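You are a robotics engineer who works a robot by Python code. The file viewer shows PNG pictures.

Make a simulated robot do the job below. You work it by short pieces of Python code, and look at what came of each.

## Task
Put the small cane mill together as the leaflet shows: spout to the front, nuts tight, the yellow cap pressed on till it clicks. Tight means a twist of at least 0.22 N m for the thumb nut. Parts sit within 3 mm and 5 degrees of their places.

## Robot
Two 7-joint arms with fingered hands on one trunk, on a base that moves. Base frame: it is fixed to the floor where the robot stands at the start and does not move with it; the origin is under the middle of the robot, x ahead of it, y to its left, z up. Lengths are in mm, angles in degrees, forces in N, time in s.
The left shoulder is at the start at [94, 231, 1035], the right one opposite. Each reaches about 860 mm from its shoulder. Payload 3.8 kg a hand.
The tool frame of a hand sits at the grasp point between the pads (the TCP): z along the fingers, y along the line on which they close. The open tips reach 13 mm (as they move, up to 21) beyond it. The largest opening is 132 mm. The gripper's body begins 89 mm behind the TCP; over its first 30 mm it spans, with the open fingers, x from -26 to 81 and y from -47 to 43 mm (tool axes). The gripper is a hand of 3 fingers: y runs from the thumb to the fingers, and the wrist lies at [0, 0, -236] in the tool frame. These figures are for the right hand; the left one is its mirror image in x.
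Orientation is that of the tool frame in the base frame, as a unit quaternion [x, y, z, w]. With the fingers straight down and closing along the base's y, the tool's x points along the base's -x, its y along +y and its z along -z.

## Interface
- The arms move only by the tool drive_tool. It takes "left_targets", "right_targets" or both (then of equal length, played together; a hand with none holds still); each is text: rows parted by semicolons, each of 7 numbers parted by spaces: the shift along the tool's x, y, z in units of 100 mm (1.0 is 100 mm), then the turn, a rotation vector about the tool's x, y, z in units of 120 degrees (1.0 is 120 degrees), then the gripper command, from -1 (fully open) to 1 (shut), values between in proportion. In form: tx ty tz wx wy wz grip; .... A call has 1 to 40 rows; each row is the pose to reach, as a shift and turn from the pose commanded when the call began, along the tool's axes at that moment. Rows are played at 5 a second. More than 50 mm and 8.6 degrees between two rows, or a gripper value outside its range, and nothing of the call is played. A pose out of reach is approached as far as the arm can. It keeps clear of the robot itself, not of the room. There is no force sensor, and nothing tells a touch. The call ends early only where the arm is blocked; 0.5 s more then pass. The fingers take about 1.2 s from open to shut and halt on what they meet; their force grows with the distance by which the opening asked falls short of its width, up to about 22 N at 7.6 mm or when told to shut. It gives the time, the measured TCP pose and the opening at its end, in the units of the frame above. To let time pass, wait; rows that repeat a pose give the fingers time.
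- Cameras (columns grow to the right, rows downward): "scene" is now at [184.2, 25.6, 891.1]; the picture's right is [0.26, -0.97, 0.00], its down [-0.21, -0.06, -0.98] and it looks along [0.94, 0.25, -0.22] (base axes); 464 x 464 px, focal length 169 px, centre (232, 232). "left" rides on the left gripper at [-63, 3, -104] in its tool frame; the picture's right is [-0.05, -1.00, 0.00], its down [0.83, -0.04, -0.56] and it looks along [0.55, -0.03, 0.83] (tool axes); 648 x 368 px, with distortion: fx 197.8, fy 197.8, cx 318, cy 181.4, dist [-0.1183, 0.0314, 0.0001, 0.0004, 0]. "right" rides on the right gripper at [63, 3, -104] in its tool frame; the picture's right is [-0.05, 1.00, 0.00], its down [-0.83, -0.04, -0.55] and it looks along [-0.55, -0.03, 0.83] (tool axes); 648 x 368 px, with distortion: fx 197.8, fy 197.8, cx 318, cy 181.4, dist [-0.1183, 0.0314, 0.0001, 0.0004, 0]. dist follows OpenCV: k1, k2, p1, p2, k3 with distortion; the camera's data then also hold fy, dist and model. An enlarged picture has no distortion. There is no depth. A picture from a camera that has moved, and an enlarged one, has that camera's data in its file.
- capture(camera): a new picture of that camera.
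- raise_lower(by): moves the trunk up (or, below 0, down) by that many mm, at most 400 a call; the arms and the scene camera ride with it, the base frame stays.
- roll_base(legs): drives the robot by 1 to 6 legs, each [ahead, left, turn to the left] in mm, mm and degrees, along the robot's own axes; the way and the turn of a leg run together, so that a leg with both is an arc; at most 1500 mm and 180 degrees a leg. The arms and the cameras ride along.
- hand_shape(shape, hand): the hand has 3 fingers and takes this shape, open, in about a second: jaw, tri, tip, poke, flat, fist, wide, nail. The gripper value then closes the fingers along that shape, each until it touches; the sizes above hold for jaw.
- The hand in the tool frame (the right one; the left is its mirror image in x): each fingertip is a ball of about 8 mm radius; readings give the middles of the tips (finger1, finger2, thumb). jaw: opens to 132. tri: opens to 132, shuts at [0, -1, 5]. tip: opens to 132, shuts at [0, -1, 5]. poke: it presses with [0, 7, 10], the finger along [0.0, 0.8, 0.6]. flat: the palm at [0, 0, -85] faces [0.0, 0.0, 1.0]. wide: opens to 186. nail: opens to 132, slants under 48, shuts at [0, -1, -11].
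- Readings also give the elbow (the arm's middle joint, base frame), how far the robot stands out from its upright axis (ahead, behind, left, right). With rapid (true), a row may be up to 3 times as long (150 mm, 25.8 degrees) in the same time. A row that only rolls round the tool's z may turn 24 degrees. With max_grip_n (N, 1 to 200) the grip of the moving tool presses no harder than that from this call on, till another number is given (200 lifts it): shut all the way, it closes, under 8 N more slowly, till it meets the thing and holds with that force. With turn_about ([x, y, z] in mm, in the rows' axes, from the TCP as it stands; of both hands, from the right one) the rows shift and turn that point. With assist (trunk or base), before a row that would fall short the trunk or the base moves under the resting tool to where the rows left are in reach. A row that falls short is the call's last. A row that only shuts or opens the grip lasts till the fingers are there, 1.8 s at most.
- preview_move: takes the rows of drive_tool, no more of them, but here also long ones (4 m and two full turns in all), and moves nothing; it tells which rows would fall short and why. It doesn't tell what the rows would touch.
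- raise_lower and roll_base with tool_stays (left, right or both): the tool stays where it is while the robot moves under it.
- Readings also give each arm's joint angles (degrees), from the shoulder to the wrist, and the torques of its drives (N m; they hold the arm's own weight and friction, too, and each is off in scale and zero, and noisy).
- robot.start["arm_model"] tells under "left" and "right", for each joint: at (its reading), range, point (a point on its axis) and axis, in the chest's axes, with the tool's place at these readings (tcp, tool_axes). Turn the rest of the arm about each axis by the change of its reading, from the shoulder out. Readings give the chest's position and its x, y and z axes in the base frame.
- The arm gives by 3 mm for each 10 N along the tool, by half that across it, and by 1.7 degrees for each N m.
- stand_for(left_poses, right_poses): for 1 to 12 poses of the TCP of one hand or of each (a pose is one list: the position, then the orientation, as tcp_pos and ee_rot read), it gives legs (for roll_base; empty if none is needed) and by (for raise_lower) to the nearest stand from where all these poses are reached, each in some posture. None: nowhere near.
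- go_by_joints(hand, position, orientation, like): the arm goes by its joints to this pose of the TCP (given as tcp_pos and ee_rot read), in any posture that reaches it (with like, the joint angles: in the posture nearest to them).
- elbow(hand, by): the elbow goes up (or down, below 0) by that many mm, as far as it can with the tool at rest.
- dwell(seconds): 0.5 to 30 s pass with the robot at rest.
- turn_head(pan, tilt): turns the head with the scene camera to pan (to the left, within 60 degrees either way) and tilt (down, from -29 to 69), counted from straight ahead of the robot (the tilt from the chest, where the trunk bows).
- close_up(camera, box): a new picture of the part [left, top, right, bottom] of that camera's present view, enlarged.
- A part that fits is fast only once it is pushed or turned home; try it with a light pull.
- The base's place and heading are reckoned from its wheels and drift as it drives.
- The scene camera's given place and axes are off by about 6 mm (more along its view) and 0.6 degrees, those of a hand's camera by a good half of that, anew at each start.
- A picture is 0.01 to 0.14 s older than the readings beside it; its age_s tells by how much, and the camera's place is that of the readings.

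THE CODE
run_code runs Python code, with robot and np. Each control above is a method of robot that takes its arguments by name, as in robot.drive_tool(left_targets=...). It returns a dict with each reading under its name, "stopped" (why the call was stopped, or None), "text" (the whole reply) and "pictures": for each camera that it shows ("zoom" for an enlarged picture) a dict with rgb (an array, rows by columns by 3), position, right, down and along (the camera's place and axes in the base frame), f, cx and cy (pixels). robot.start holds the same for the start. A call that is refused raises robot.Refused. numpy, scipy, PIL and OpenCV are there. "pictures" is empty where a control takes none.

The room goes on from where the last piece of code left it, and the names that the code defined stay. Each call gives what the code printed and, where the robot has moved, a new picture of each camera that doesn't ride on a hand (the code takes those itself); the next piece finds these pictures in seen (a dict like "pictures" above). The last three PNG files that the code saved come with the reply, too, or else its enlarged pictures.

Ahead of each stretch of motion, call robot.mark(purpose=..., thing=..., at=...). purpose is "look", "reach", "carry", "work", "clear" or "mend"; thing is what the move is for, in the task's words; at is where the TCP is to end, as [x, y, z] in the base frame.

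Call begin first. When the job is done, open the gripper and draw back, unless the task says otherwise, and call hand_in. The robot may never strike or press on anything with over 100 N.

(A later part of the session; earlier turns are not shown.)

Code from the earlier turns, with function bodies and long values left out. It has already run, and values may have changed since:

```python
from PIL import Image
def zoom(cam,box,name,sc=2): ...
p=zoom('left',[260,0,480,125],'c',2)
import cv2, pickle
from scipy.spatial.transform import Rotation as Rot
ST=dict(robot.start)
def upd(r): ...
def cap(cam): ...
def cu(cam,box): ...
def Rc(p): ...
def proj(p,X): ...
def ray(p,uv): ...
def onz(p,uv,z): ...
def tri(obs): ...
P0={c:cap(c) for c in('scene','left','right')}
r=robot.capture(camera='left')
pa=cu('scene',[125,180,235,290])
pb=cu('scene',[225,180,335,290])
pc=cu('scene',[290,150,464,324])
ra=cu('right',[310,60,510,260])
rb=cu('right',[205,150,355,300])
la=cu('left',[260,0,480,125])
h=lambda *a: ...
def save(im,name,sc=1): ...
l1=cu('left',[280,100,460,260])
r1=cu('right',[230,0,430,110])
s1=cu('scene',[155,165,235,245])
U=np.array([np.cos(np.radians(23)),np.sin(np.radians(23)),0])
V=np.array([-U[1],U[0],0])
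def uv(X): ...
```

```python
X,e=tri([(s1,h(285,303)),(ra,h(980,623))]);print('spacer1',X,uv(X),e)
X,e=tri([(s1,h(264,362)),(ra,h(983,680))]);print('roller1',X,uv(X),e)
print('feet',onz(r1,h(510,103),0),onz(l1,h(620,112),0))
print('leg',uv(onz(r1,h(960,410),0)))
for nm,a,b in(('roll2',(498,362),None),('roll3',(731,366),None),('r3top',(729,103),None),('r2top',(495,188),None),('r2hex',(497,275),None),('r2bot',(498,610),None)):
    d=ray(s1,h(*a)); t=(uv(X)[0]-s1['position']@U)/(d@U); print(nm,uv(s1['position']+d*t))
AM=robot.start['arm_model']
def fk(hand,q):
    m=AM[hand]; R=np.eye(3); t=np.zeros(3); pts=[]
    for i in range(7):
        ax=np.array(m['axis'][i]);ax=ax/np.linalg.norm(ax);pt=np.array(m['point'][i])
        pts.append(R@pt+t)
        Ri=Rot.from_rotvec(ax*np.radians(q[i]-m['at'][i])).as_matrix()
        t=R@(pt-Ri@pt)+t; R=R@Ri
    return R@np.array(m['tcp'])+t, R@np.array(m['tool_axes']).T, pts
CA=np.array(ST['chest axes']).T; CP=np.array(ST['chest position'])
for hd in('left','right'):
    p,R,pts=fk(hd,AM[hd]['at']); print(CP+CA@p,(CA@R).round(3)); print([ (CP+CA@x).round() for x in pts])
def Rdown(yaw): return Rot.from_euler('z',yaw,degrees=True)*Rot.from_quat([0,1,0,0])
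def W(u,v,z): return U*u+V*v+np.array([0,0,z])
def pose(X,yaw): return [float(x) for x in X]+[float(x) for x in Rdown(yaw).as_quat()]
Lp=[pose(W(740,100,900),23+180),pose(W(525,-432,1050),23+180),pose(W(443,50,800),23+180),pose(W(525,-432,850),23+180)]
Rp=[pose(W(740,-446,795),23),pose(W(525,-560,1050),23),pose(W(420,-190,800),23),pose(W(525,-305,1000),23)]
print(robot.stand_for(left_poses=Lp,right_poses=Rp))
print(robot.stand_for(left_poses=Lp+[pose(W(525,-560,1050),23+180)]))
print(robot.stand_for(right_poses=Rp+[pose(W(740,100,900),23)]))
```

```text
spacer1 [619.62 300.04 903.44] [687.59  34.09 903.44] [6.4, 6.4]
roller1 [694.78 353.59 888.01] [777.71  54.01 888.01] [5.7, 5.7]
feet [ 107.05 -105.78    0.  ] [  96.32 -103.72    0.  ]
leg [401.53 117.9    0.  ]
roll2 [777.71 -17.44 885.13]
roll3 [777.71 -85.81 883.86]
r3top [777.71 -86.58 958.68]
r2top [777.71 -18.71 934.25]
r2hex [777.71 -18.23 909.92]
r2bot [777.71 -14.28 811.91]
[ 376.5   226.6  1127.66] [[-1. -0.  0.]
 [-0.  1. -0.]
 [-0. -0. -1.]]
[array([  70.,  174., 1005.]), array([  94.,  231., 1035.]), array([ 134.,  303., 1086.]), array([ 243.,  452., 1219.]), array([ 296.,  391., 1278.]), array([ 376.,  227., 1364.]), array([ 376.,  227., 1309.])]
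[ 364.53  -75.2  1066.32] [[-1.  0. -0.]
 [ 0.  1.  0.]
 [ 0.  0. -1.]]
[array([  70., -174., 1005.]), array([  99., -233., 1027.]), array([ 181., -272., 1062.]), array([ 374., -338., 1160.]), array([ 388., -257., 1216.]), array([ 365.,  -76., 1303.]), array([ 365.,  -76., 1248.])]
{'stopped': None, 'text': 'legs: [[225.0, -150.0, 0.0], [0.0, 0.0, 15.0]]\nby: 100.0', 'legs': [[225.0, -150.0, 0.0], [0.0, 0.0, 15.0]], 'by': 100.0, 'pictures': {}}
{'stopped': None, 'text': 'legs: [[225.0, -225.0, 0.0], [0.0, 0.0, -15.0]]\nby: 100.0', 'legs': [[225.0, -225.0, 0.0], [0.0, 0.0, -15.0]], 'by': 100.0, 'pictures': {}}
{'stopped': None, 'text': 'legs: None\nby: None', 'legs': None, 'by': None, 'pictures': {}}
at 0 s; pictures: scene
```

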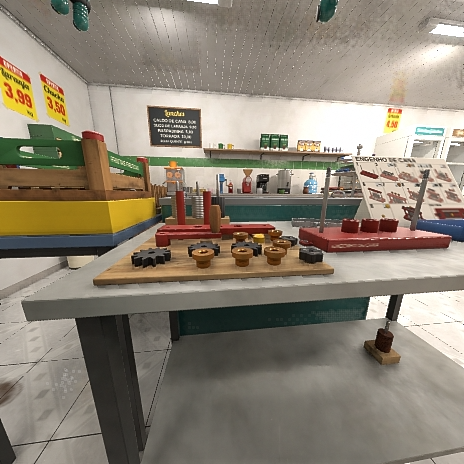

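```python
import time
FULL={'scene':(464,464),'left':(648,368),'right':(648,368)}
def mosaic(cam,box,mag=6):
    """sharp undistorted picture of box (pixels of the plain view)"""
    Wd,Ht=FULL[cam]; tw,th=Wd/mag,Ht/mag
    l,t,r,b=box; l=max(l,0);t=max(t,0);r=min(r,Wd);b=min(b,Ht)
    nx=max(1,int(np.ceil((r-l-tw)/(tw*.85)))+1); ny=max(1,int(np.ceil((b-t-th)/(th*.85)))+1)
    xs=np.linspace(l,r-tw,nx) if nx>1 else [np.clip((l+r-tw)/2,0,Wd-tw)]
    ys=np.linspace(t,b-th,ny) if ny>1 else [np.clip((t+b-th)/2,0,Ht-th)]
    tiles=[cu(cam,[x,y,x+tw,y+th]) for y in ys for x in xs]
    f=(169 if cam=='scene' else 197.8)*mag
    ex=np.array([[(0-q['cx'])/q['f'],(0-q['cy'])/q['f'],(q['rgb'].shape[1]-q['cx'])/q['f'],(q['rgb'].shape[0]-q['cy'])/q['f']] for q in tiles])*f
    x0,y0=np.floor(ex[:,:2].min(0)); x1,y1=np.ceil(ex[:,2:].max(0))
    acc=np.zeros((int(y1-y0),int(x1-x0),3),np.float32); wt=np.zeros(acc.shape[:2],np.float32)
    for q in tiles:
        s=f/q['f']; H,Wq=q['rgb'].shape[:2]
        M=np.array([[s,0,s*(.5-q['cx'])-x0-.5],[0,s,s*(.5-q['cy'])-y0-.5]])
        w=np.minimum(np.minimum(np.arange(H),np.arange(H)[::-1])[:,None],np.minimum(np.arange(Wq),np.arange(Wq)[::-1])[None,:]).astype(np.float32)**2
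        sz=(acc.shape[1],acc.shape[0])
        ww=cv2.warpAffine(w,M,sz); acc+=cv2.warpAffine(q['rgb'].astype(np.float32),M,sz,flags=cv2.INTER_CUBIC,borderMode=cv2.BORDER_REPLICATE)*ww[...,None]; wt+=ww
    p={k:v for k,v in tiles[0].items() if k!='rgb'}
    p.update(rgb=np.clip(acc/np.maximum(wt,1e-6)[...,None],0,255).astype(np.uint8),f=f,cx=-x0,cy=-y0)
    return p
t0=time.time()
M0s=mosaic('scene',[85,150,464,300]); print(time.time()-t0,M0s['rgb'].shape)
M0r=mosaic('right',[205,50,530,290]); print(time.time()-t0,M0r['rgb'].shape)
M0l=mosaic('left',[250,0,520,140]); print(time.time()-t0,M0l['rgb'].shape)
save(M0s['rgb'],'a',0.8);save(M0r['rgb'],'b',0.6)
```

```text
19.608983516693115 (904, 2281, 3)
46.87214398384094 (1625, 2191, 3)
59.0290470123291 (974, 1864, 3)
at 0 s; pictures: a.png, b.png
```

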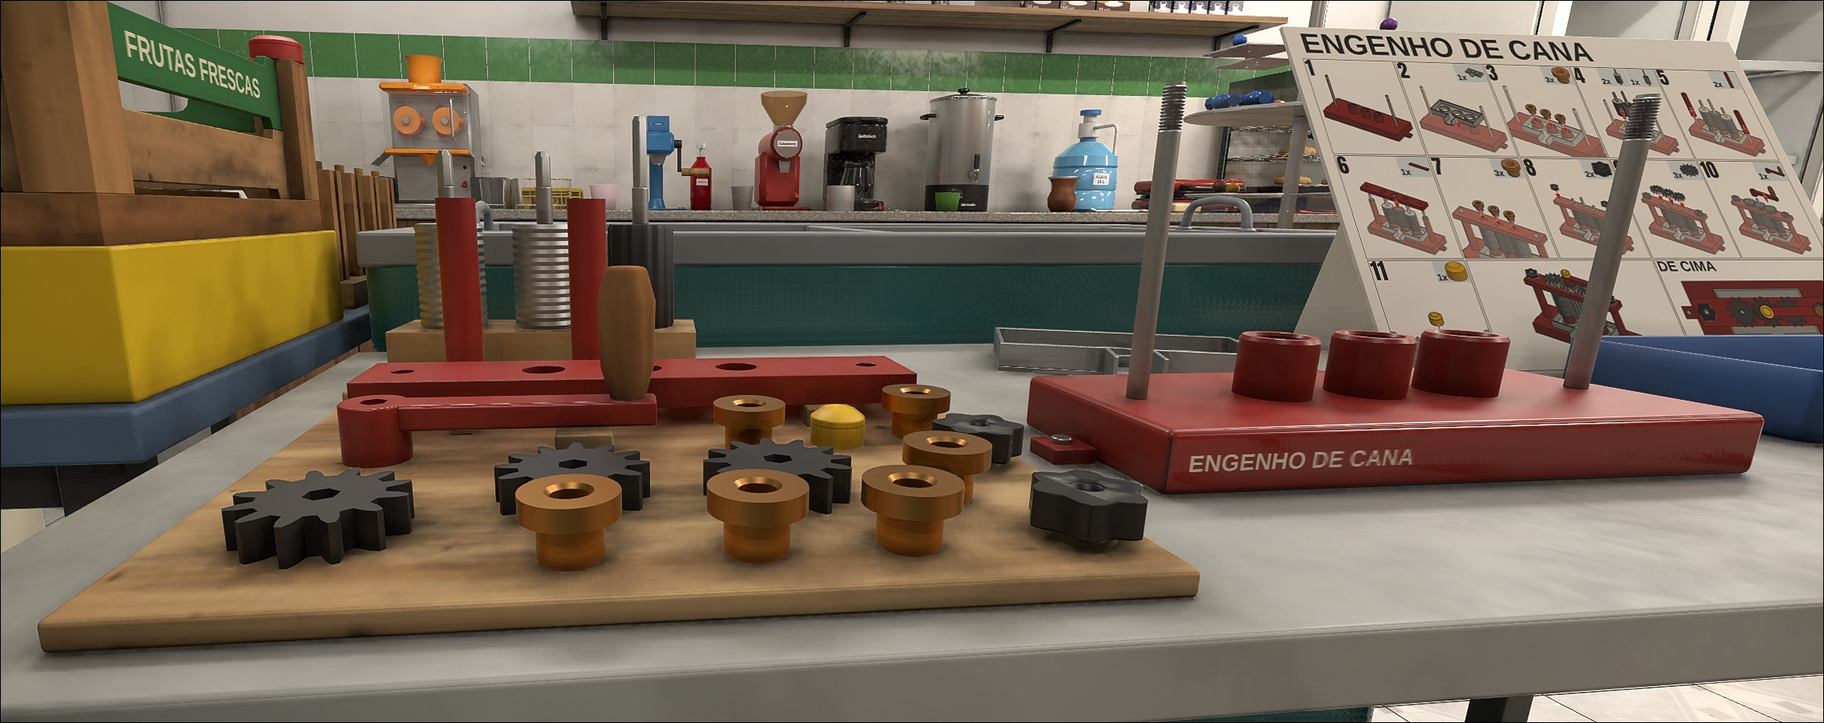

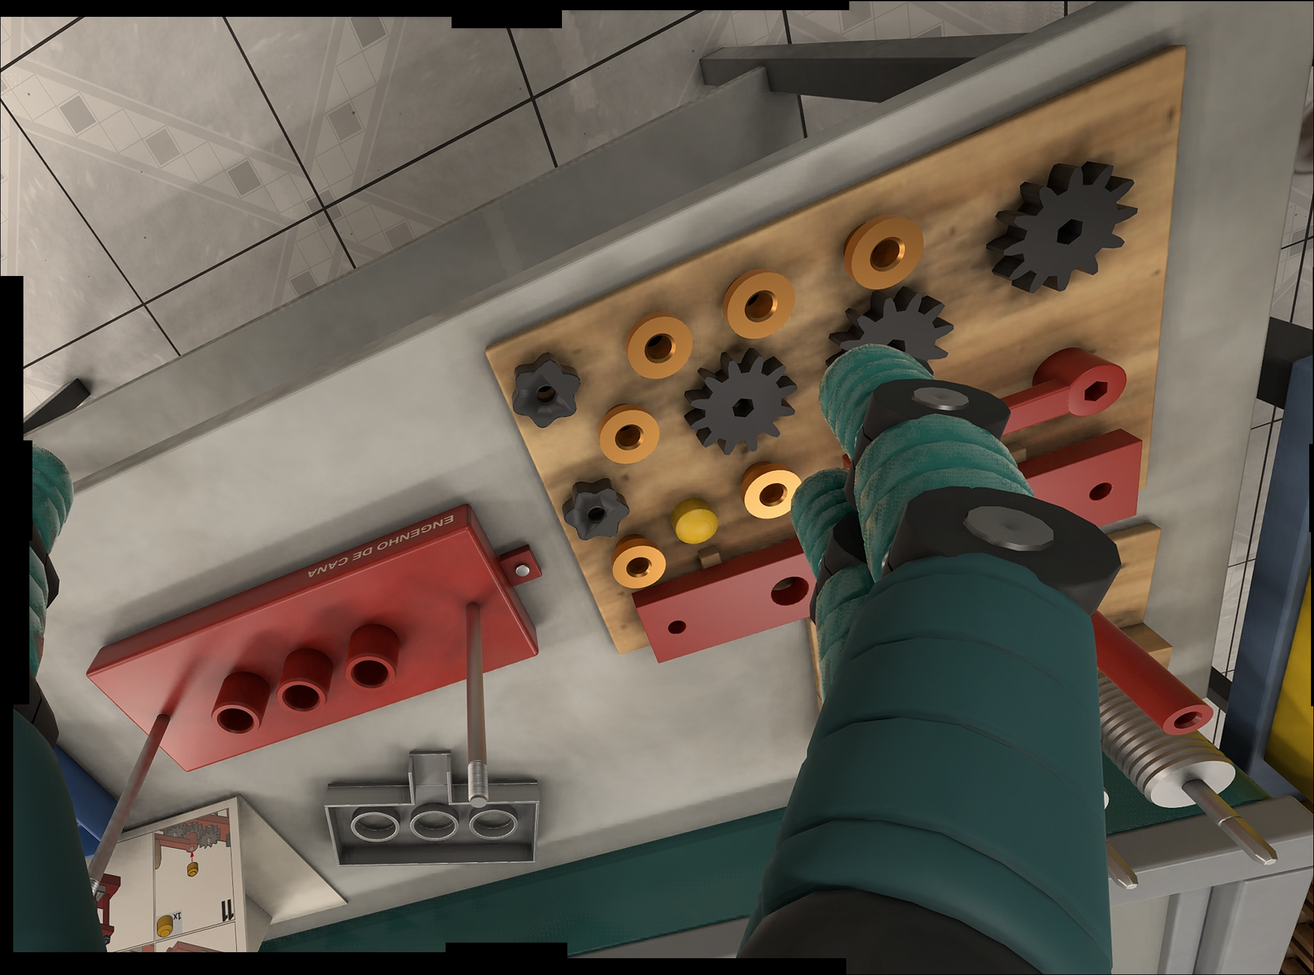

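```python
def brief(r=None):
    s=ST
    print('t',s['time'],'stopped',s.get('stopped'),'| base',s['robot x, y, heading'],'chest',s['chest position'],'bow',round(np.degrees(np.arcsin(s['chest axes'][2][0])),1),'travel',s['trunk travel left (down, up)'])
    for hd in('left','right'):
        print(' ',hd,s[hd+'_tcp_pos'],s[hd+'_ee_rot'],'gap',s[hd+'_finger_gap'],'q',s[hd+'_joint angles'])
robot.mark(purpose='reach',thing='the mill parts on the table',at=[376,226,1127])
r=upd(robot.raise_lower(by=110,tool_stays='both')); print(r['text'])
```

```text
time: 2.3
left_tcp_pos: [376.0, 226.5, 1125.6]
left_ee_rot: [0.0, 1.0, 0.001, -0.001]
left_finger_gap: 131.8
left_shape: jaw
left_fingertips: [[-12.1, 74.0, 5.5], [12.1, 74.5, 5.1], [-0.2, -74.4, 4.2]]
left_joint angles: [150.2, 85.3, -97.0, 116.2, -53.6, 96.3, -29.8]
left_joint torques: [9.67, -1.99, 5.16, -2.5, 0.16, -0.08, 0.09]
left_elbow: [210.4, 471.2, 1313.7]
right_tcp_pos: [364.8, -75.3, 1064.7]
right_ee_rot: [0.001, 1.0, 0.0, -0.002]
right_finger_gap: 132.0
right_shape: jaw
right_fingertips: [[12.2, 73.7, 5.3], [-12.3, 74.4, 5.2], [-0.3, -75.4, 3.9]]
right_joint angles: [117.1, 55.2, -58.2, 117.6, 113.4, -102.2, 3.3]
right_joint torques: [15.13, 3.24, 3.87, -1.62, 0.2, -0.04, -0.14]
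right_elbow: [353.3, -364.0, 1228.6]
trunk travel left (down, up): [-424.0, 58.0]
robot x, y, heading: [-2.5, 1.1, 0.0]
stands out: [464.0, 280.0, 542.0, 431.0]
chest position: [25.7, 0.3, 1124.4]
chest axes: [[0.9355, 0.0, -0.3533], [0.0, 1.0, 0.0], [0.3533, 0.0, 0.9355]]
head pan, tilt: [14.8, 12.6]
at 2 s; pictures: scene
```

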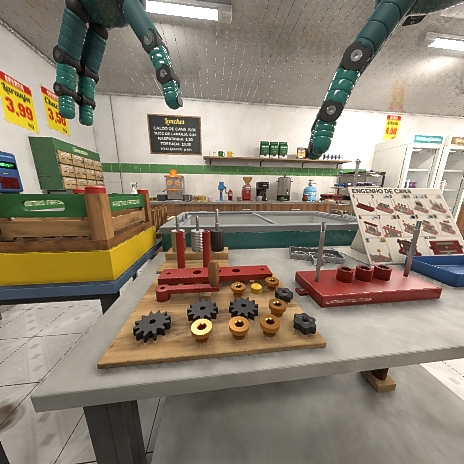

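```python
M1s=mosaic('scene',[90,180,464,375]); print(M1s['position'],M1s['rgb'].shape)
save(M1s['rgb'],'a',0.8)
q=cu('scene',[360,185,464,289]); save(q['rgb'],'b',2)
l2=cu('left',[280,100,460,260]); save(l2['rgb'],'c',1.5)
```

```text
[ 199.    25.6 1011. ] (1175, 2251, 3)
at 2 s; pictures: a.png, b.png, c.png
```

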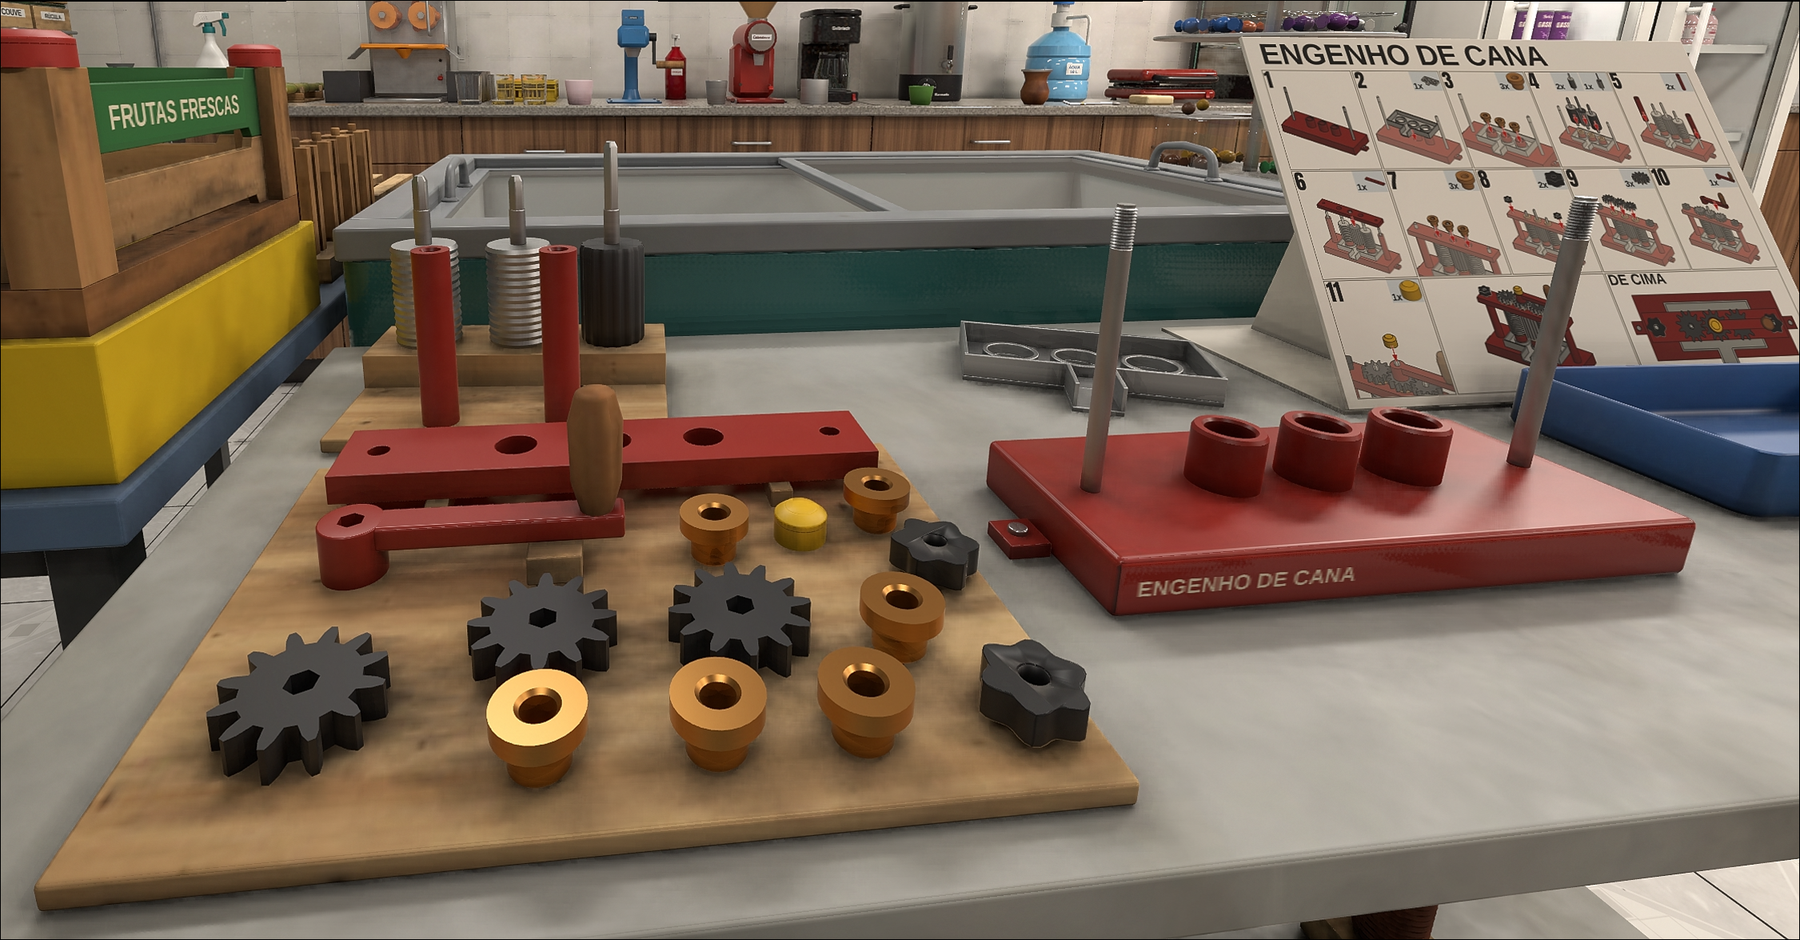

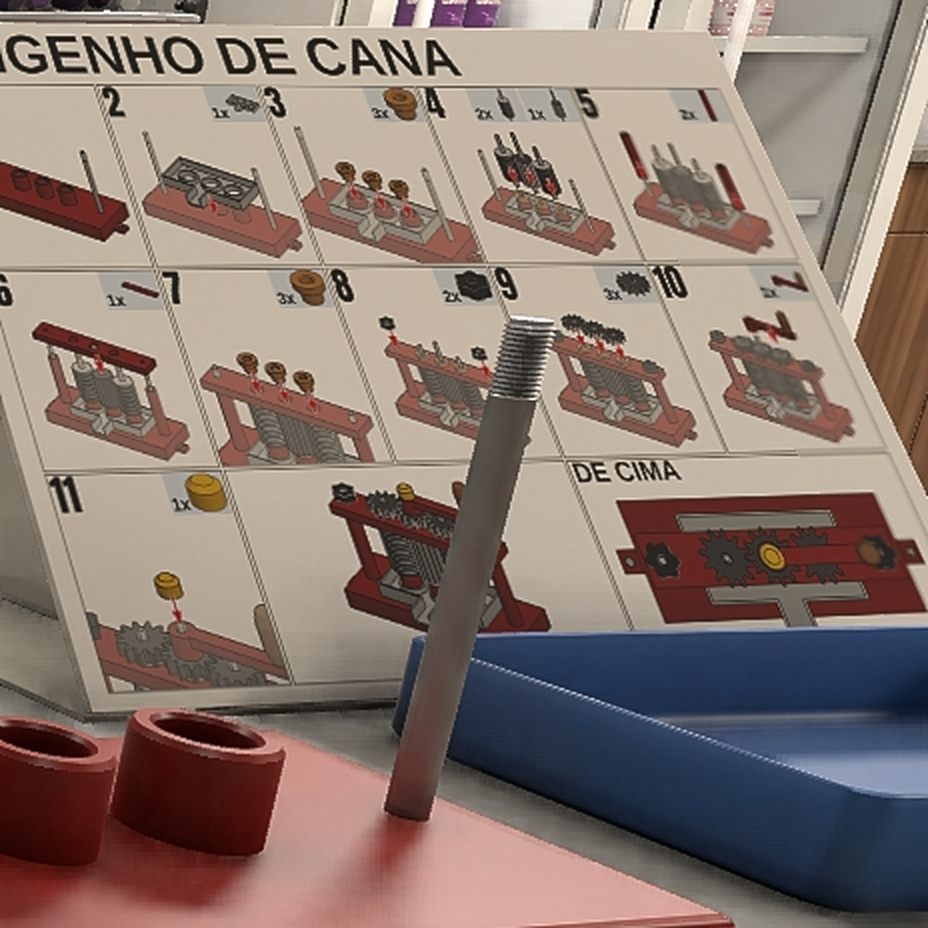

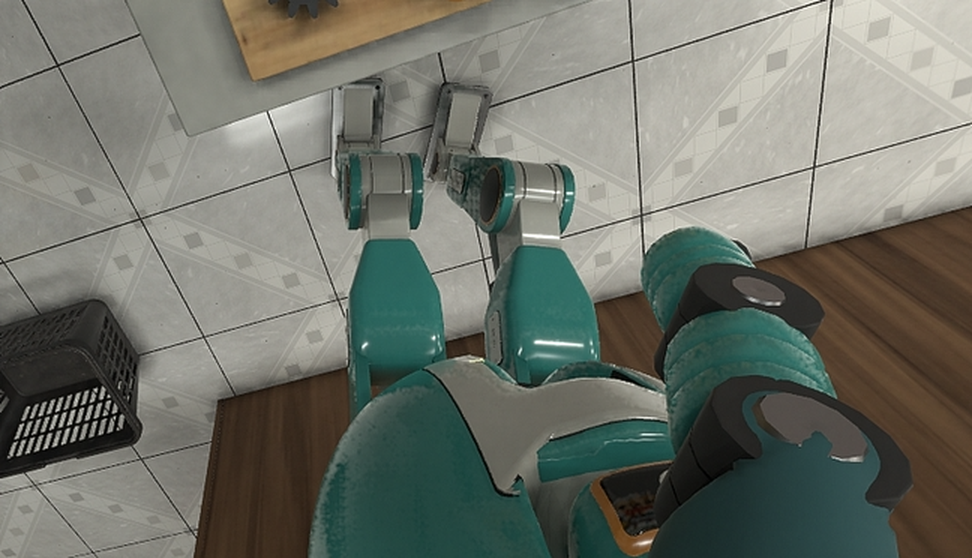

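```python
RNG={hd:np.array(AM[hd]['range']) for hd in('left','right')}
_AX={hd:np.array([np.array(a)/np.linalg.norm(a) for a in AM[hd]['axis']]) for hd in RNG}
def rodr(a,th):
    K=np.array([[0,-a[2],a[1]],[a[2],0,-a[0]],[-a[1],a[0],0]]);return np.eye(3)+np.sin(th)*K+(1-np.cos(th))*K@K
def fkj(hd,q):
    m=AM[hd];R=np.eye(3);t=np.zeros(3);pts=[];axs=[]
    for i in range(7):
        pt=np.array(m['point'][i]);pts.append(R@pt+t);axs.append(R@_AX[hd][i])
        Ri=rodr(_AX[hd][i],np.radians(q[i]-m['at'][i]));t=R@(pt-Ri@pt)+t;R=R@Ri
    p=R@np.array(m['tcp'])+t;pts=np.array(pts);axs=np.array(axs)
    J=np.vstack([np.cross(axs,p-pts).T/300,axs.T])
    return p,R@np.array(m['tool_axes']).T,J,pts
def ik(hd,pc_,Rc_,q0,it=60,center=0.0):
    q=np.array(q0,float);lo,hi=RNG[hd].T
    for k in range(it):
        p,R,J,pts=fkj(hd,q);e=np.r_[(pc_-p)/300,Rot.from_matrix(Rc_@R.T).as_rotvec()]
        Ji=J.T@np.linalg.inv(J@J.T+1e-3*np.eye(6));dq=Ji@e
        if center and k<it-8:
            s=(q-(lo+hi)/2)/((hi-lo)/2);g=-center*s**5;dq+=(np.eye(7)-Ji@J)@g
        m=np.abs(dq).max();dq*=min(1,0.3/max(m,1e-9))
        q=np.clip(q+np.degrees(dq),lo,hi)
    p,R,J,pts=fkj(hd,q)
    return q,np.linalg.norm(pc_-p)+300*np.linalg.norm(Rot.from_matrix(Rc_@R.T).as_rotvec()),pts
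def chest_at(u,v,hdg,by=110):
    bow=np.interp(by,[0,110,168],[31.65,20.7,15]);cx=np.interp(by,[0,110,168],[55.5,28.2,12]);cz=1015+by
    Rb=Rot.from_euler('z',23+hdg,degrees=True).as_matrix()
    return W(u,v,0)+Rb@np.array([cx,0,cz]),Rb@Rot.from_euler('y',bow,degrees=True).as_matrix()
def test(hd,st,items,q0):
    CP,CA=chest_at(*st)
    for nm,(u,v,z),yaw in items:
        q,e,pts=ik(hd,CA.T@(W(u,v,z)-CP),CA.T@Rdown(23+yaw).as_matrix(),q0,center=.3)
        mg=np.minimum(q-RNG[hd][:,0],RNG[hd][:,1]-q)
        print(f'{nm:10s} err {e:5.1f} q',q.round(),'margin',mg.min().round(),'elbow',uv(CP+CA@pts[3]).round())
Li=[('roll1',(778,54,880),-90),('roll1up',(778,54,950),-90),('roll3',(778,-86,900),-90),('spacer1',(688,34,895),-90),('bar',(610,-70,800),-90),('bushF',(555,-180,805),-90),('bushD',(449,-175,805),-90),('bushA',(410,-35,805),-90),('nut1',(415,-200,800),-90),('gear1',(443,50,797),-90),('mill lo',(525,-432,840),-90),('mill hi',(525,-484,1060),-90),('rodR hi',(525,-560,1070),-90),('rodR lo',(525,-560,900),-90),('pan',(740,-446,795),-90)]
for st in[(200,-330,0,110),(200,-330,-12,110),(200,-330,-12,168)]:
    print(st);test('left',st,Li,[90,50,-50,90,-60,70,-30])
```

```text
(200, -330, 0, 110)
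roll1      err   0.0 q [  96.   74.  -78.   76.  -82.   82. -157.] margin 15.0 elbow [ 495.  141. 1156.]
roll1up    err   0.0 q [ 105.   76.  -80.   75.  -79.   88. -158.] margin 14.0 elbow [ 491.  139. 1189.]
roll3      err   0.0 q [ 106.   64.  -84.   83.  -81.   82. -138.] margin 33.0 elbow [ 538.   88. 1174.]
spacer1    err   0.0 q [  92.   88.  -73.  103.  -83.   81. -144.] margin 28.0 elbow [ 433.  184. 1175.]
bar        err   0.0 q [  85.   80.  -80.  123.  -98.   72. -116.] margin 21.0 elbow [ 461.  170. 1133.]
bushF      err   0.0 q [  96.   64.  -88.  132. -103.   74.  -89.] margin 12.0 elbow [ 529.  105. 1129.]
bushD      err  86.4 q [  93.   64.  -91.  144. -113.   79.  -69.] margin 0.0 elbow [ 526.  108. 1113.]
bushA      err 167.5 q [   7.  101.  -15.  144. -113.   70. -106.] margin 0.0 elbow [ 302.  229. 1162.]
nut1       err 119.1 q [  97.   54.  -98.  144. -117.   79.  -55.] margin 0.0 elbow [ 558.   59. 1109.]
gear1      err   0.0 q [  16.  121.  -35.  144. -105.   42. -123.] margin 0.0 elbow [ 314.  197. 1260.]
mill lo    err   0.0 q [118.  20. -91. 105. -88.  72. -71.] margin 39.0 elbow [ 591. -155. 1167.]
mill hi    err   0.0 q [140.  20. -76.  88. -62.  88. -81.] margin 27.0 elbow [ 546. -186. 1294.]
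rodR hi    err   0.0 q [144.   6. -76.  66. -61.  91. -87.] margin 24.0 elbow [ 513. -262. 1286.]
rodR lo    err   0.0 q [128.   1. -85.  75. -75.  78. -81.] margin 24.0 elbow [ 544. -267. 1193.]
pan        err   0.0 q [ 109.    7.  -89.   47.  -84.   76. -118.] margin 30.0 elbow [ 576. -205. 1099.]
(200, -330, -12, 110)
roll1      err   0.0 q [  76.   94.  -63.   88.  -81.   80. -155.] margin 17.0 elbow [ 500.  154. 1164.]
roll1up    err   0.0 q [  87.   97.  -66.   87.  -78.   88. -155.] margin 17.0 elbow [ 496.  152. 1191.]
roll3      err   0.0 q [  97.   84.  -78.   96.  -82.   81. -134.] margin 34.0 elbow [ 553.  107. 1177.]
spacer1    err   0.0 q [  55.  108.  -45.  111.  -78.   74. -144.] margin 28.0 elbow [ 437.  178. 1206.]
bar        err   0.0 q [  58.   96.  -58.  131. -100.   69. -113.] margin 13.0 elbow [ 475.  171. 1150.]
bushF      err   0.0 q [  82.   79.  -78.  142. -107.   76.  -84.] margin 2.0 elbow [ 557.  108. 1121.]
bushD      err 209.0 q [  75.   79.  -80.  144. -119.   83.  -65.] margin 0.0 elbow [ 545.  119. 1101.]
bushA      err 358.7 q [  45.  140.  -80.  144. -129.   38. -101.] margin 0.0 elbow [ 335.  135. 1332.]
nut1       err 242.1 q [  87.   67.  -97.  144. -125.   84.  -48.] margin 0.0 elbow [ 594.   57. 1096.]
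gear1      err  76.9 q [  31.  133.  -74.  144. -122.   25. -113.] margin 0.0 elbow [ 376.  144. 1312.]
mill lo    err   0.0 q [114.  32. -91. 116. -91.  72. -61.] margin 28.0 elbow [ 639. -171. 1166.]
mill hi    err   0.0 q [137.  32. -78.  99. -62.  87. -72.] margin 28.0 elbow [ 594. -193. 1298.]
rodR hi    err   0.0 q [140.  19. -79.  80. -61.  90. -77.] margin 25.0 elbow [ 566. -264. 1295.]
rodR lo    err   0.0 q [125.  14. -87.  88. -77.  77. -70.] margin 37.0 elbow [ 596. -276. 1199.]
pan        err   0.0 q [ 106.   28.  -90.   69.  -86.   74. -105.] margin 41.0 elbow [ 639. -177. 1113.]
(200, -330, -12, 168)
roll1      err   0.0 q [  69.   86.  -67.   82.  -84.   74. -156.] margin 16.0 elbow [ 504.  145. 1195.]
roll1up    err   0.0 q [  77.   90.  -68.   83.  -81.   81. -156.] margin 16.0 elbow [ 497.  148. 1226.]
roll3      err   0.0 q [  86.   77.  -79.   91.  -85.   76. -135.] margin 37.0 elbow [ 553.   97. 1208.]
spacer1    err   0.0 q [  55.   98.  -55.  107.  -85.   71. -143.] margin 29.0 elbow [ 445.  180. 1227.]
bar        err   0.0 q [  58.   87.  -71.  124. -107.   64. -113.] margin 20.0 elbow [ 482.  162. 1175.]
bushF      err   0.0 q [  71.   72.  -83.  133. -115.   72.  -86.] margin 11.0 elbow [ 547.  100. 1145.]
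bushD      err  80.1 q [  63.   70.  -86.  144. -130.   80.  -68.] margin 0.0 elbow [ 534.  105. 1111.]
bushA      err 132.6 q [ -14.  101.  -24.  144. -137.   59.  -94.] margin 0.0 elbow [ 369.  210. 1219.]
nut1       err 101.3 q [  71.   60.  -98.  144. -135.   83.  -55.] margin 0.0 elbow [ 568.   54. 1096.]
gear1      err   0.0 q [   8.  117.  -55.  141. -132.   32. -103.] margin 3.0 elbow [ 390.  183. 1296.]
mill lo    err   0.0 q [103.  28. -95. 109. -98.  69. -64.] margin 35.0 elbow [ 623. -171. 1185.]
mill hi    err   0.0 q [128.  30. -83. 101. -67.  80. -73.] margin 35.0 elbow [ 588. -194. 1334.]
rodR hi    err   0.0 q [131.  17. -83.  81. -64.  83. -78.] margin 32.0 elbow [ 560. -264. 1330.]
rodR lo    err   0.0 q [114.  10. -91.  83. -82.  73. -73.] margin 33.0 elbow [ 581. -279. 1222.]
pan        err   0.0 q [  95.   20.  -90.   57.  -89.   70. -111.] margin 43.0 elbow [ 610. -195. 1130.]
at 2 s; pictures: none, as the robot has not moved
```

```python
for st in[(110,-300,0,110),(120,-270,-8,110),(120,-320,-5,110)]:
    print(st);test('left',st,Li,[90,50,-50,90,-60,70,-30])
Ri=[('pan',(740,-446,795),90),('pan',(740,-446,795),0),('mill lo',(525,-432,820),90),('mill hi',(525,-432,1000),90),('nut1',(415,-200,800),90),('nut2',(490,-200,800),90),('rodR',(525,-560,950),90),('rodR',(525,-560,950),-30),('rodL',(525,-305,950),90),('bushF',(555,-180,805),90),('bushC',(408,-145,805),90),('bushA',(410,-35,805),90)]
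test('right',(110,-300,0,110),Ri,[90,50,-50,90,60,-70,30])
```

```text
(110, -300, 0, 110)
roll1      err   0.0 q [ 102.   51.  -80.   38.  -82.   86. -172.] margin 0.0 elbow [ 480.   67. 1135.]
roll1up    err   4.3 q [ 109.   53.  -82.   36.  -80.   92. -172.] margin 0.0 elbow [ 480.   62. 1172.]
roll3      err   0.0 q [ 108.   43.  -84.   46.  -80.   86. -155.] margin 17.0 elbow [ 497.   15. 1153.]
spacer1    err   0.0 q [ 101.   72.  -81.   80.  -82.   82. -150.] margin 22.0 elbow [ 418.  157. 1166.]
bar        err   0.0 q [  94.   67.  -85.  102.  -92.   72. -124.] margin 42.0 elbow [ 428.  148. 1130.]
bushF      err   0.0 q [ 101.   56.  -89.  111.  -95.   72. -102.] margin 33.0 elbow [ 468.   91. 1134.]
bushD      err   0.0 q [  98.   59.  -90.  133. -103.   74.  -83.] margin 11.0 elbow [ 456.  111. 1129.]
bushA      err   5.4 q [  67.   88.  -65.  144. -107.   75. -104.] margin 0.0 elbow [ 311.  235. 1125.]
nut1       err   0.0 q [ 100.   53.  -93.  137. -106.   75.  -73.] margin 7.0 elbow [ 474.   80. 1123.]
gear1      err   0.0 q [  52.   99.  -54.  133. -100.   66. -126.] margin 11.0 elbow [ 259.  251. 1157.]
mill lo    err   0.0 q [117.  16. -90.  83. -83.  74. -90.] margin 39.0 elbow [ 498. -145. 1154.]
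mill hi    err   0.0 q [ 139.   12.  -82.   63.  -63.   91. -100.] margin 24.0 elbow [ 449. -196. 1275.]
rodR hi    err   0.0 q [ 145.  -13.  -80.   18.  -64.  101. -116.] margin 10.0 elbow [ 374. -311. 1238.]
rodR lo    err   0.0 q [ 127.   -9.  -86.   42.  -74.   83. -104.] margin 14.0 elbow [ 427. -279. 1164.]
pan        err  63.5 q [ 109.  -11.  -80.    2.  -88.   79. -145.] margin 0.0 elbow [ 433. -264. 1079.]
(120, -270, -8, 110)
roll1      err   0.0 q [  97.   70.  -79.   62.  -81.   83. -158.] margin 14.0 elbow [ 492.  136. 1149.]
roll1up    err   0.0 q [ 106.   71.  -82.   61.  -79.   89. -159.] margin 13.0 elbow [ 490.  134. 1184.]
roll3      err   0.0 q [ 106.   58.  -84.   66.  -80.   83. -142.] margin 30.0 elbow [ 526.   72. 1165.]
spacer1    err   0.0 q [  94.   84.  -76.   93.  -82.   81. -142.] margin 30.0 elbow [ 439.  194. 1172.]
bar        err   0.0 q [  89.   76.  -81.  112.  -95.   72. -115.] margin 32.0 elbow [ 464.  173. 1133.]
bushF      err   0.0 q [ 98.  62. -88. 119. -97.  73. -92.] margin 25.0 elbow [ 514.  102. 1133.]
bushD      err   0.0 q [  96.   62.  -89.  139. -106.   76.  -72.] margin 5.0 elbow [ 512.  106. 1124.]
bushA      err  97.9 q [  48.   92.  -49.  144. -111.   77.  -95.] margin 0.0 elbow [ 356.  252. 1121.]
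nut1       err   0.0 q [  99.   54.  -93.  141. -109.   76.  -61.] margin 3.0 elbow [ 530.   64. 1118.]
gear1      err   0.0 q [  25.  109.  -34.  141. -103.   57. -116.] margin 3.0 elbow [ 309.  258. 1201.]
mill lo    err   0.0 q [116.  20. -91.  87. -84.  74. -82.] margin 41.0 elbow [ 535. -144. 1156.]
mill hi    err   0.0 q [138.  17. -83.  67. -62.  91. -93.] margin 24.0 elbow [ 484. -188. 1279.]
rodR hi    err   0.0 q [ 142.   -4.  -82.   30.  -62.   98. -106.] margin 17.0 elbow [ 417. -287. 1250.]
rodR lo    err   0.0 q [125.  -4. -87.  47. -74.  82. -97.] margin 19.0 elbow [ 461. -270. 1168.]
pan        err  39.0 q [ 108.   -7.  -80.    2.  -87.   80. -141.] margin 0.0 elbow [ 463. -261. 1079.]
(120, -320, -5, 110)
roll1      err   0.0 q [  97.   66.  -78.   52.  -82.   84. -168.] margin 4.0 elbow [ 482.   90. 1143.]
roll1up    err   0.0 q [ 105.   68.  -81.   51.  -79.   90. -168.] margin 4.0 elbow [ 481.   86. 1178.]
roll3      err   0.0 q [ 105.   58.  -84.   61.  -80.   84. -149.] margin 23.0 elbow [ 508.   41. 1161.]
spacer1    err   0.0 q [  94.   83.  -76.   87.  -82.   82. -150.] margin 22.0 elbow [ 418.  157. 1169.]
bar        err   0.0 q [  87.   78.  -80.  109.  -94.   71. -123.] margin 35.0 elbow [ 431.  149. 1133.]
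bushF      err   0.0 q [  96.   66.  -86.  120.  -98.   73. -100.] margin 24.0 elbow [ 479.   94. 1133.]
bushD      err   0.0 q [  91.   69.  -86.  141. -107.   76.  -81.] margin 3.0 elbow [ 466.  113. 1122.]
bushA      err  49.5 q [  35.   99.  -37.  144. -107.   71. -107.] margin 0.0 elbow [ 299.  222. 1149.]
nut1       err   3.0 q [  94.   62.  -90.  144. -110.   77.  -70.] margin 0.0 elbow [ 489.   79. 1114.]
gear1      err   0.0 q [  28.  113.  -40.  135.  -97.   51. -128.] margin 9.0 elbow [ 277.  212. 1223.]
mill lo    err   0.0 q [115.  25. -91.  95. -86.  73. -83.] margin 42.0 elbow [ 533. -145. 1159.]
mill hi    err   0.0 q [137.  23. -82.  77. -63.  90. -92.] margin 25.0 elbow [ 488. -187. 1285.]
rodR hi    err   0.0 q [ 141.    7.  -82.   52.  -62.   94. -100.] margin 21.0 elbow [ 451. -272. 1272.]
rodR lo    err   0.0 q [125.   4. -87.  63. -75.  80. -92.] margin 27.0 elbow [ 484. -267. 1180.]
pan        err  20.5 q [ 108.   -3.  -84.    9.  -84.   79. -141.] margin 7.0 elbow [ 477. -274. 1081.]
pan        err   0.0 q [  97.   38.  -77.   57.   88.  -80. -140.] margin 32.0 elbow [ 496. -609. 1086.]
pan        err   0.0 q [ 96.  38. -76.  57.  87. -80. -50.] margin 35.0 elbow [ 495. -610. 1084.]
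mill lo    err   0.0 q [ 99.  60. -85. 119.  84. -76. -98.] margin 25.0 elbow [ 455. -712. 1133.]
mill hi    err   0.0 q [ 120.   67.  -79.  118.  109.  -88. -103.] margin 26.0 elbow [ 432. -716. 1239.]
nut1       err   0.0 q [110.  17. -90. 107.  84. -75. -67.] margin 37.0 elbow [ 502. -474. 1118.]
nut2       err   0.0 q [108.  19. -88.  95.  86. -76. -81.] margin 39.0 elbow [ 504. -489. 1111.]
rodR       err   0.0 q [ 103.   87.  -73.  124.  102.  -86. -120.] margin 20.0 elbow [ 352. -804. 1201.]
rodR       err   0.0 q [105.  87. -76. 124. 102. -85.   0.] margin 20.0 elbow [ 351. -803. 1206.]
rodL       err   0.0 q [119.  44. -82. 108. 103. -83. -91.] margin 32.0 elbow [ 491. -601. 1215.]
bushF      err   0.0 q [107.  15. -85.  77.  88. -78. -95.] margin 37.0 elbow [ 499. -467. 1104.]
bushC      err   0.0 q [112.   8. -89.  96.  86. -76. -68.] margin 31.0 elbow [ 487. -423. 1117.]
bushA      err   0.0 q [115. -12. -85.  64.  90. -78. -80.] margin 11.0 elbow [ 430. -327. 1103.]
at 2 s; pictures: none, as the robot has not moved
```

```python
tgt=W(105,-285,0)[:2]; cur=np.array(ST['robot x, y, heading'][:2]); th=np.radians(22)
d=tgt-cur; c,s=np.cos(th/2),np.sin(th/2)
leg=np.array([[c,s],[-s,c]])@d/(np.sin(th/2)/(th/2)); print(tgt,leg)
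robot.mark(purpose='reach',thing='the small cane mill and its parts',at=[float(x) for x in W(472,-361,1065)])
r=upd(robot.roll_base(legs=[[float(leg[0]),float(leg[1]),22.0]])); brief()
r=upd(robot.turn_head(pan=-15,tilt=32)); brief()
for c in('left','right'):
    p=cap(c); save(p['rgb'],c,2)
```

```text
[ 208.01 -221.32] [ 165.22 -260.09]
t 5.3 stopped None | base [213.5, -219.9, 22.6] chest [235.1, -208.7, 1123.6] bow 19.0 travel [-421.0, 60.0]
  left [472.4, 134.8, 1127.9] [-0.196, 0.981, -0.001, 0.0] gap 131.8 q [150.2, 85.3, -97.0, 116.2, -53.6, 96.4, -29.8]
  right [576.8, -147.8, 1066.3] [-0.193, 0.981, 0.0, 0.0] gap 132.0 q [117.2, 55.3, -58.1, 117.6, 113.5, -102.3, 3.3]
t 6.6 stopped None | base [213.8, -220.2, 22.6] chest [235.7, -210.4, 1124.4] bow 19.0 travel [-421.0, 60.0]
  left [473.5, 135.2, 1127.4] [-0.196, 0.981, -0.001, 0.0] gap 131.8 q [150.2, 85.3, -97.0, 116.2, -53.6, 96.4, -29.8]
  right [578.1, -149.1, 1065.5] [-0.193, 0.981, 0.001, 0.0] gap 132.0 q [117.2, 55.3, -58.1, 117.6, 113.5, -102.3, 3.3]
at 7 s; pictures: scene, left.png, right.png
```

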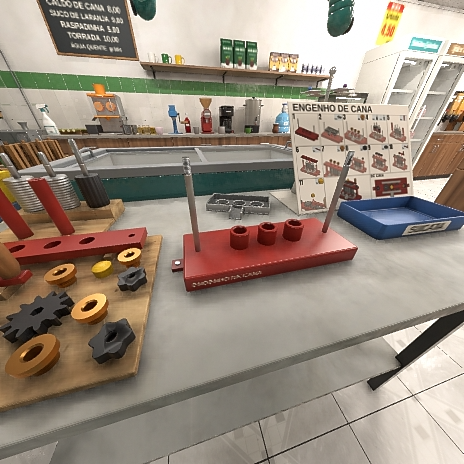

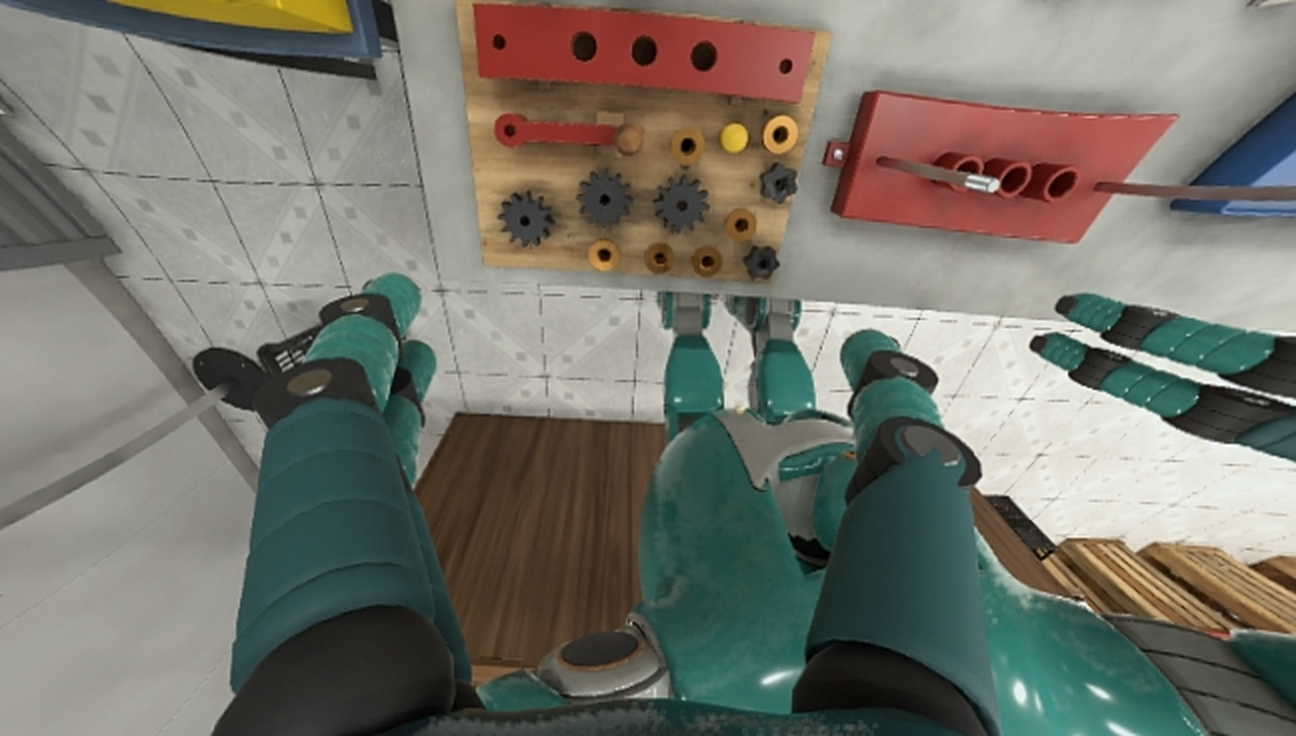

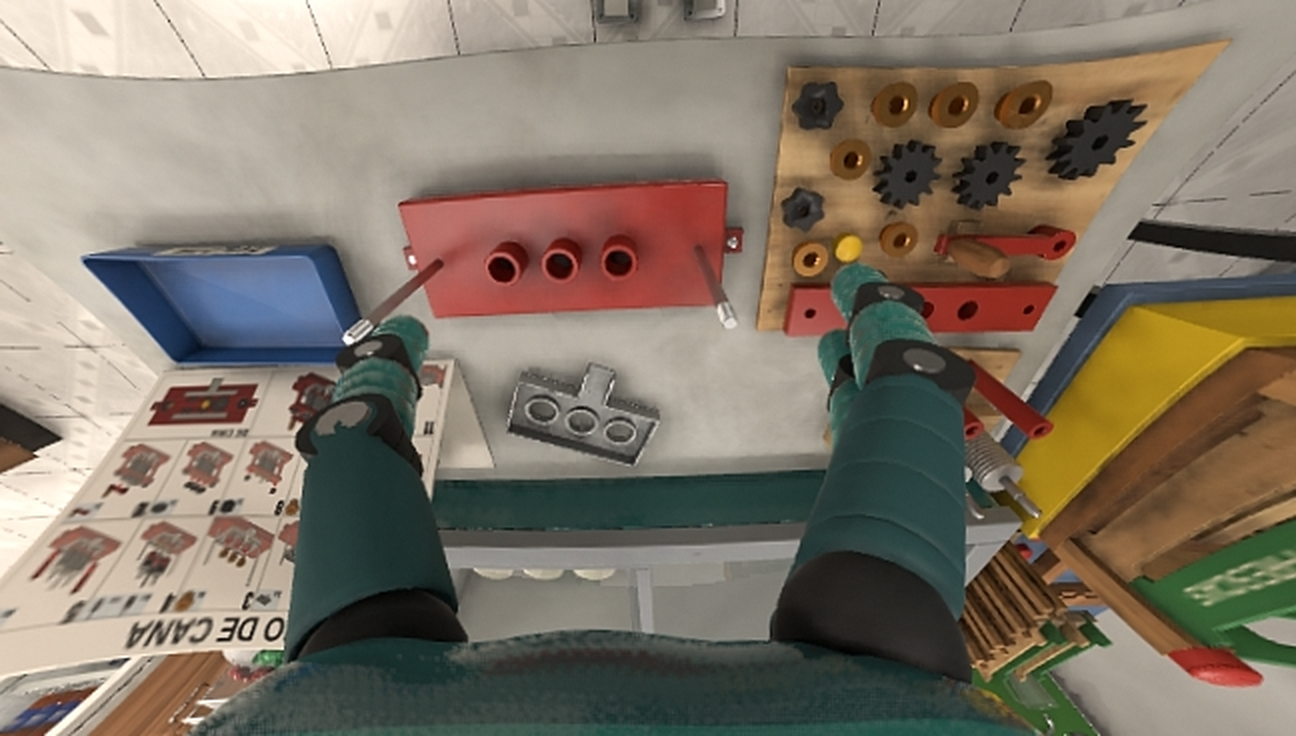

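```python
M2r=mosaic('right',[190,15,600,275]); 
M2l=mosaic('left',[225,0,600,145]); 
M2s=mosaic('scene',[0,135,370,385]); 
save(M2r['rgb'],'a',0.6);save(M2l['rgb'],'b',0.6);save(M2s['rgb'],'c',0.8)
print(M2r['rgb'].shape,M2l['rgb'].shape,M2s['rgb'].shape)
for p in(M2r,M2l,M2s): print(p['position'],p['along'])
```

```text
(1763, 2778, 3) (1006, 2547, 3) (1505, 2227, 3)
[ 519.7 -171.  1168.7] [ 0.52  0.18 -0.83]
[ 530.8  162.1 1231. ] [-0.5  -0.24 -0.83]
[ 401.5 -167.4  977.6] [ 0.84  0.11 -0.53]
at 7 s; pictures: a.png, b.png, c.png
```

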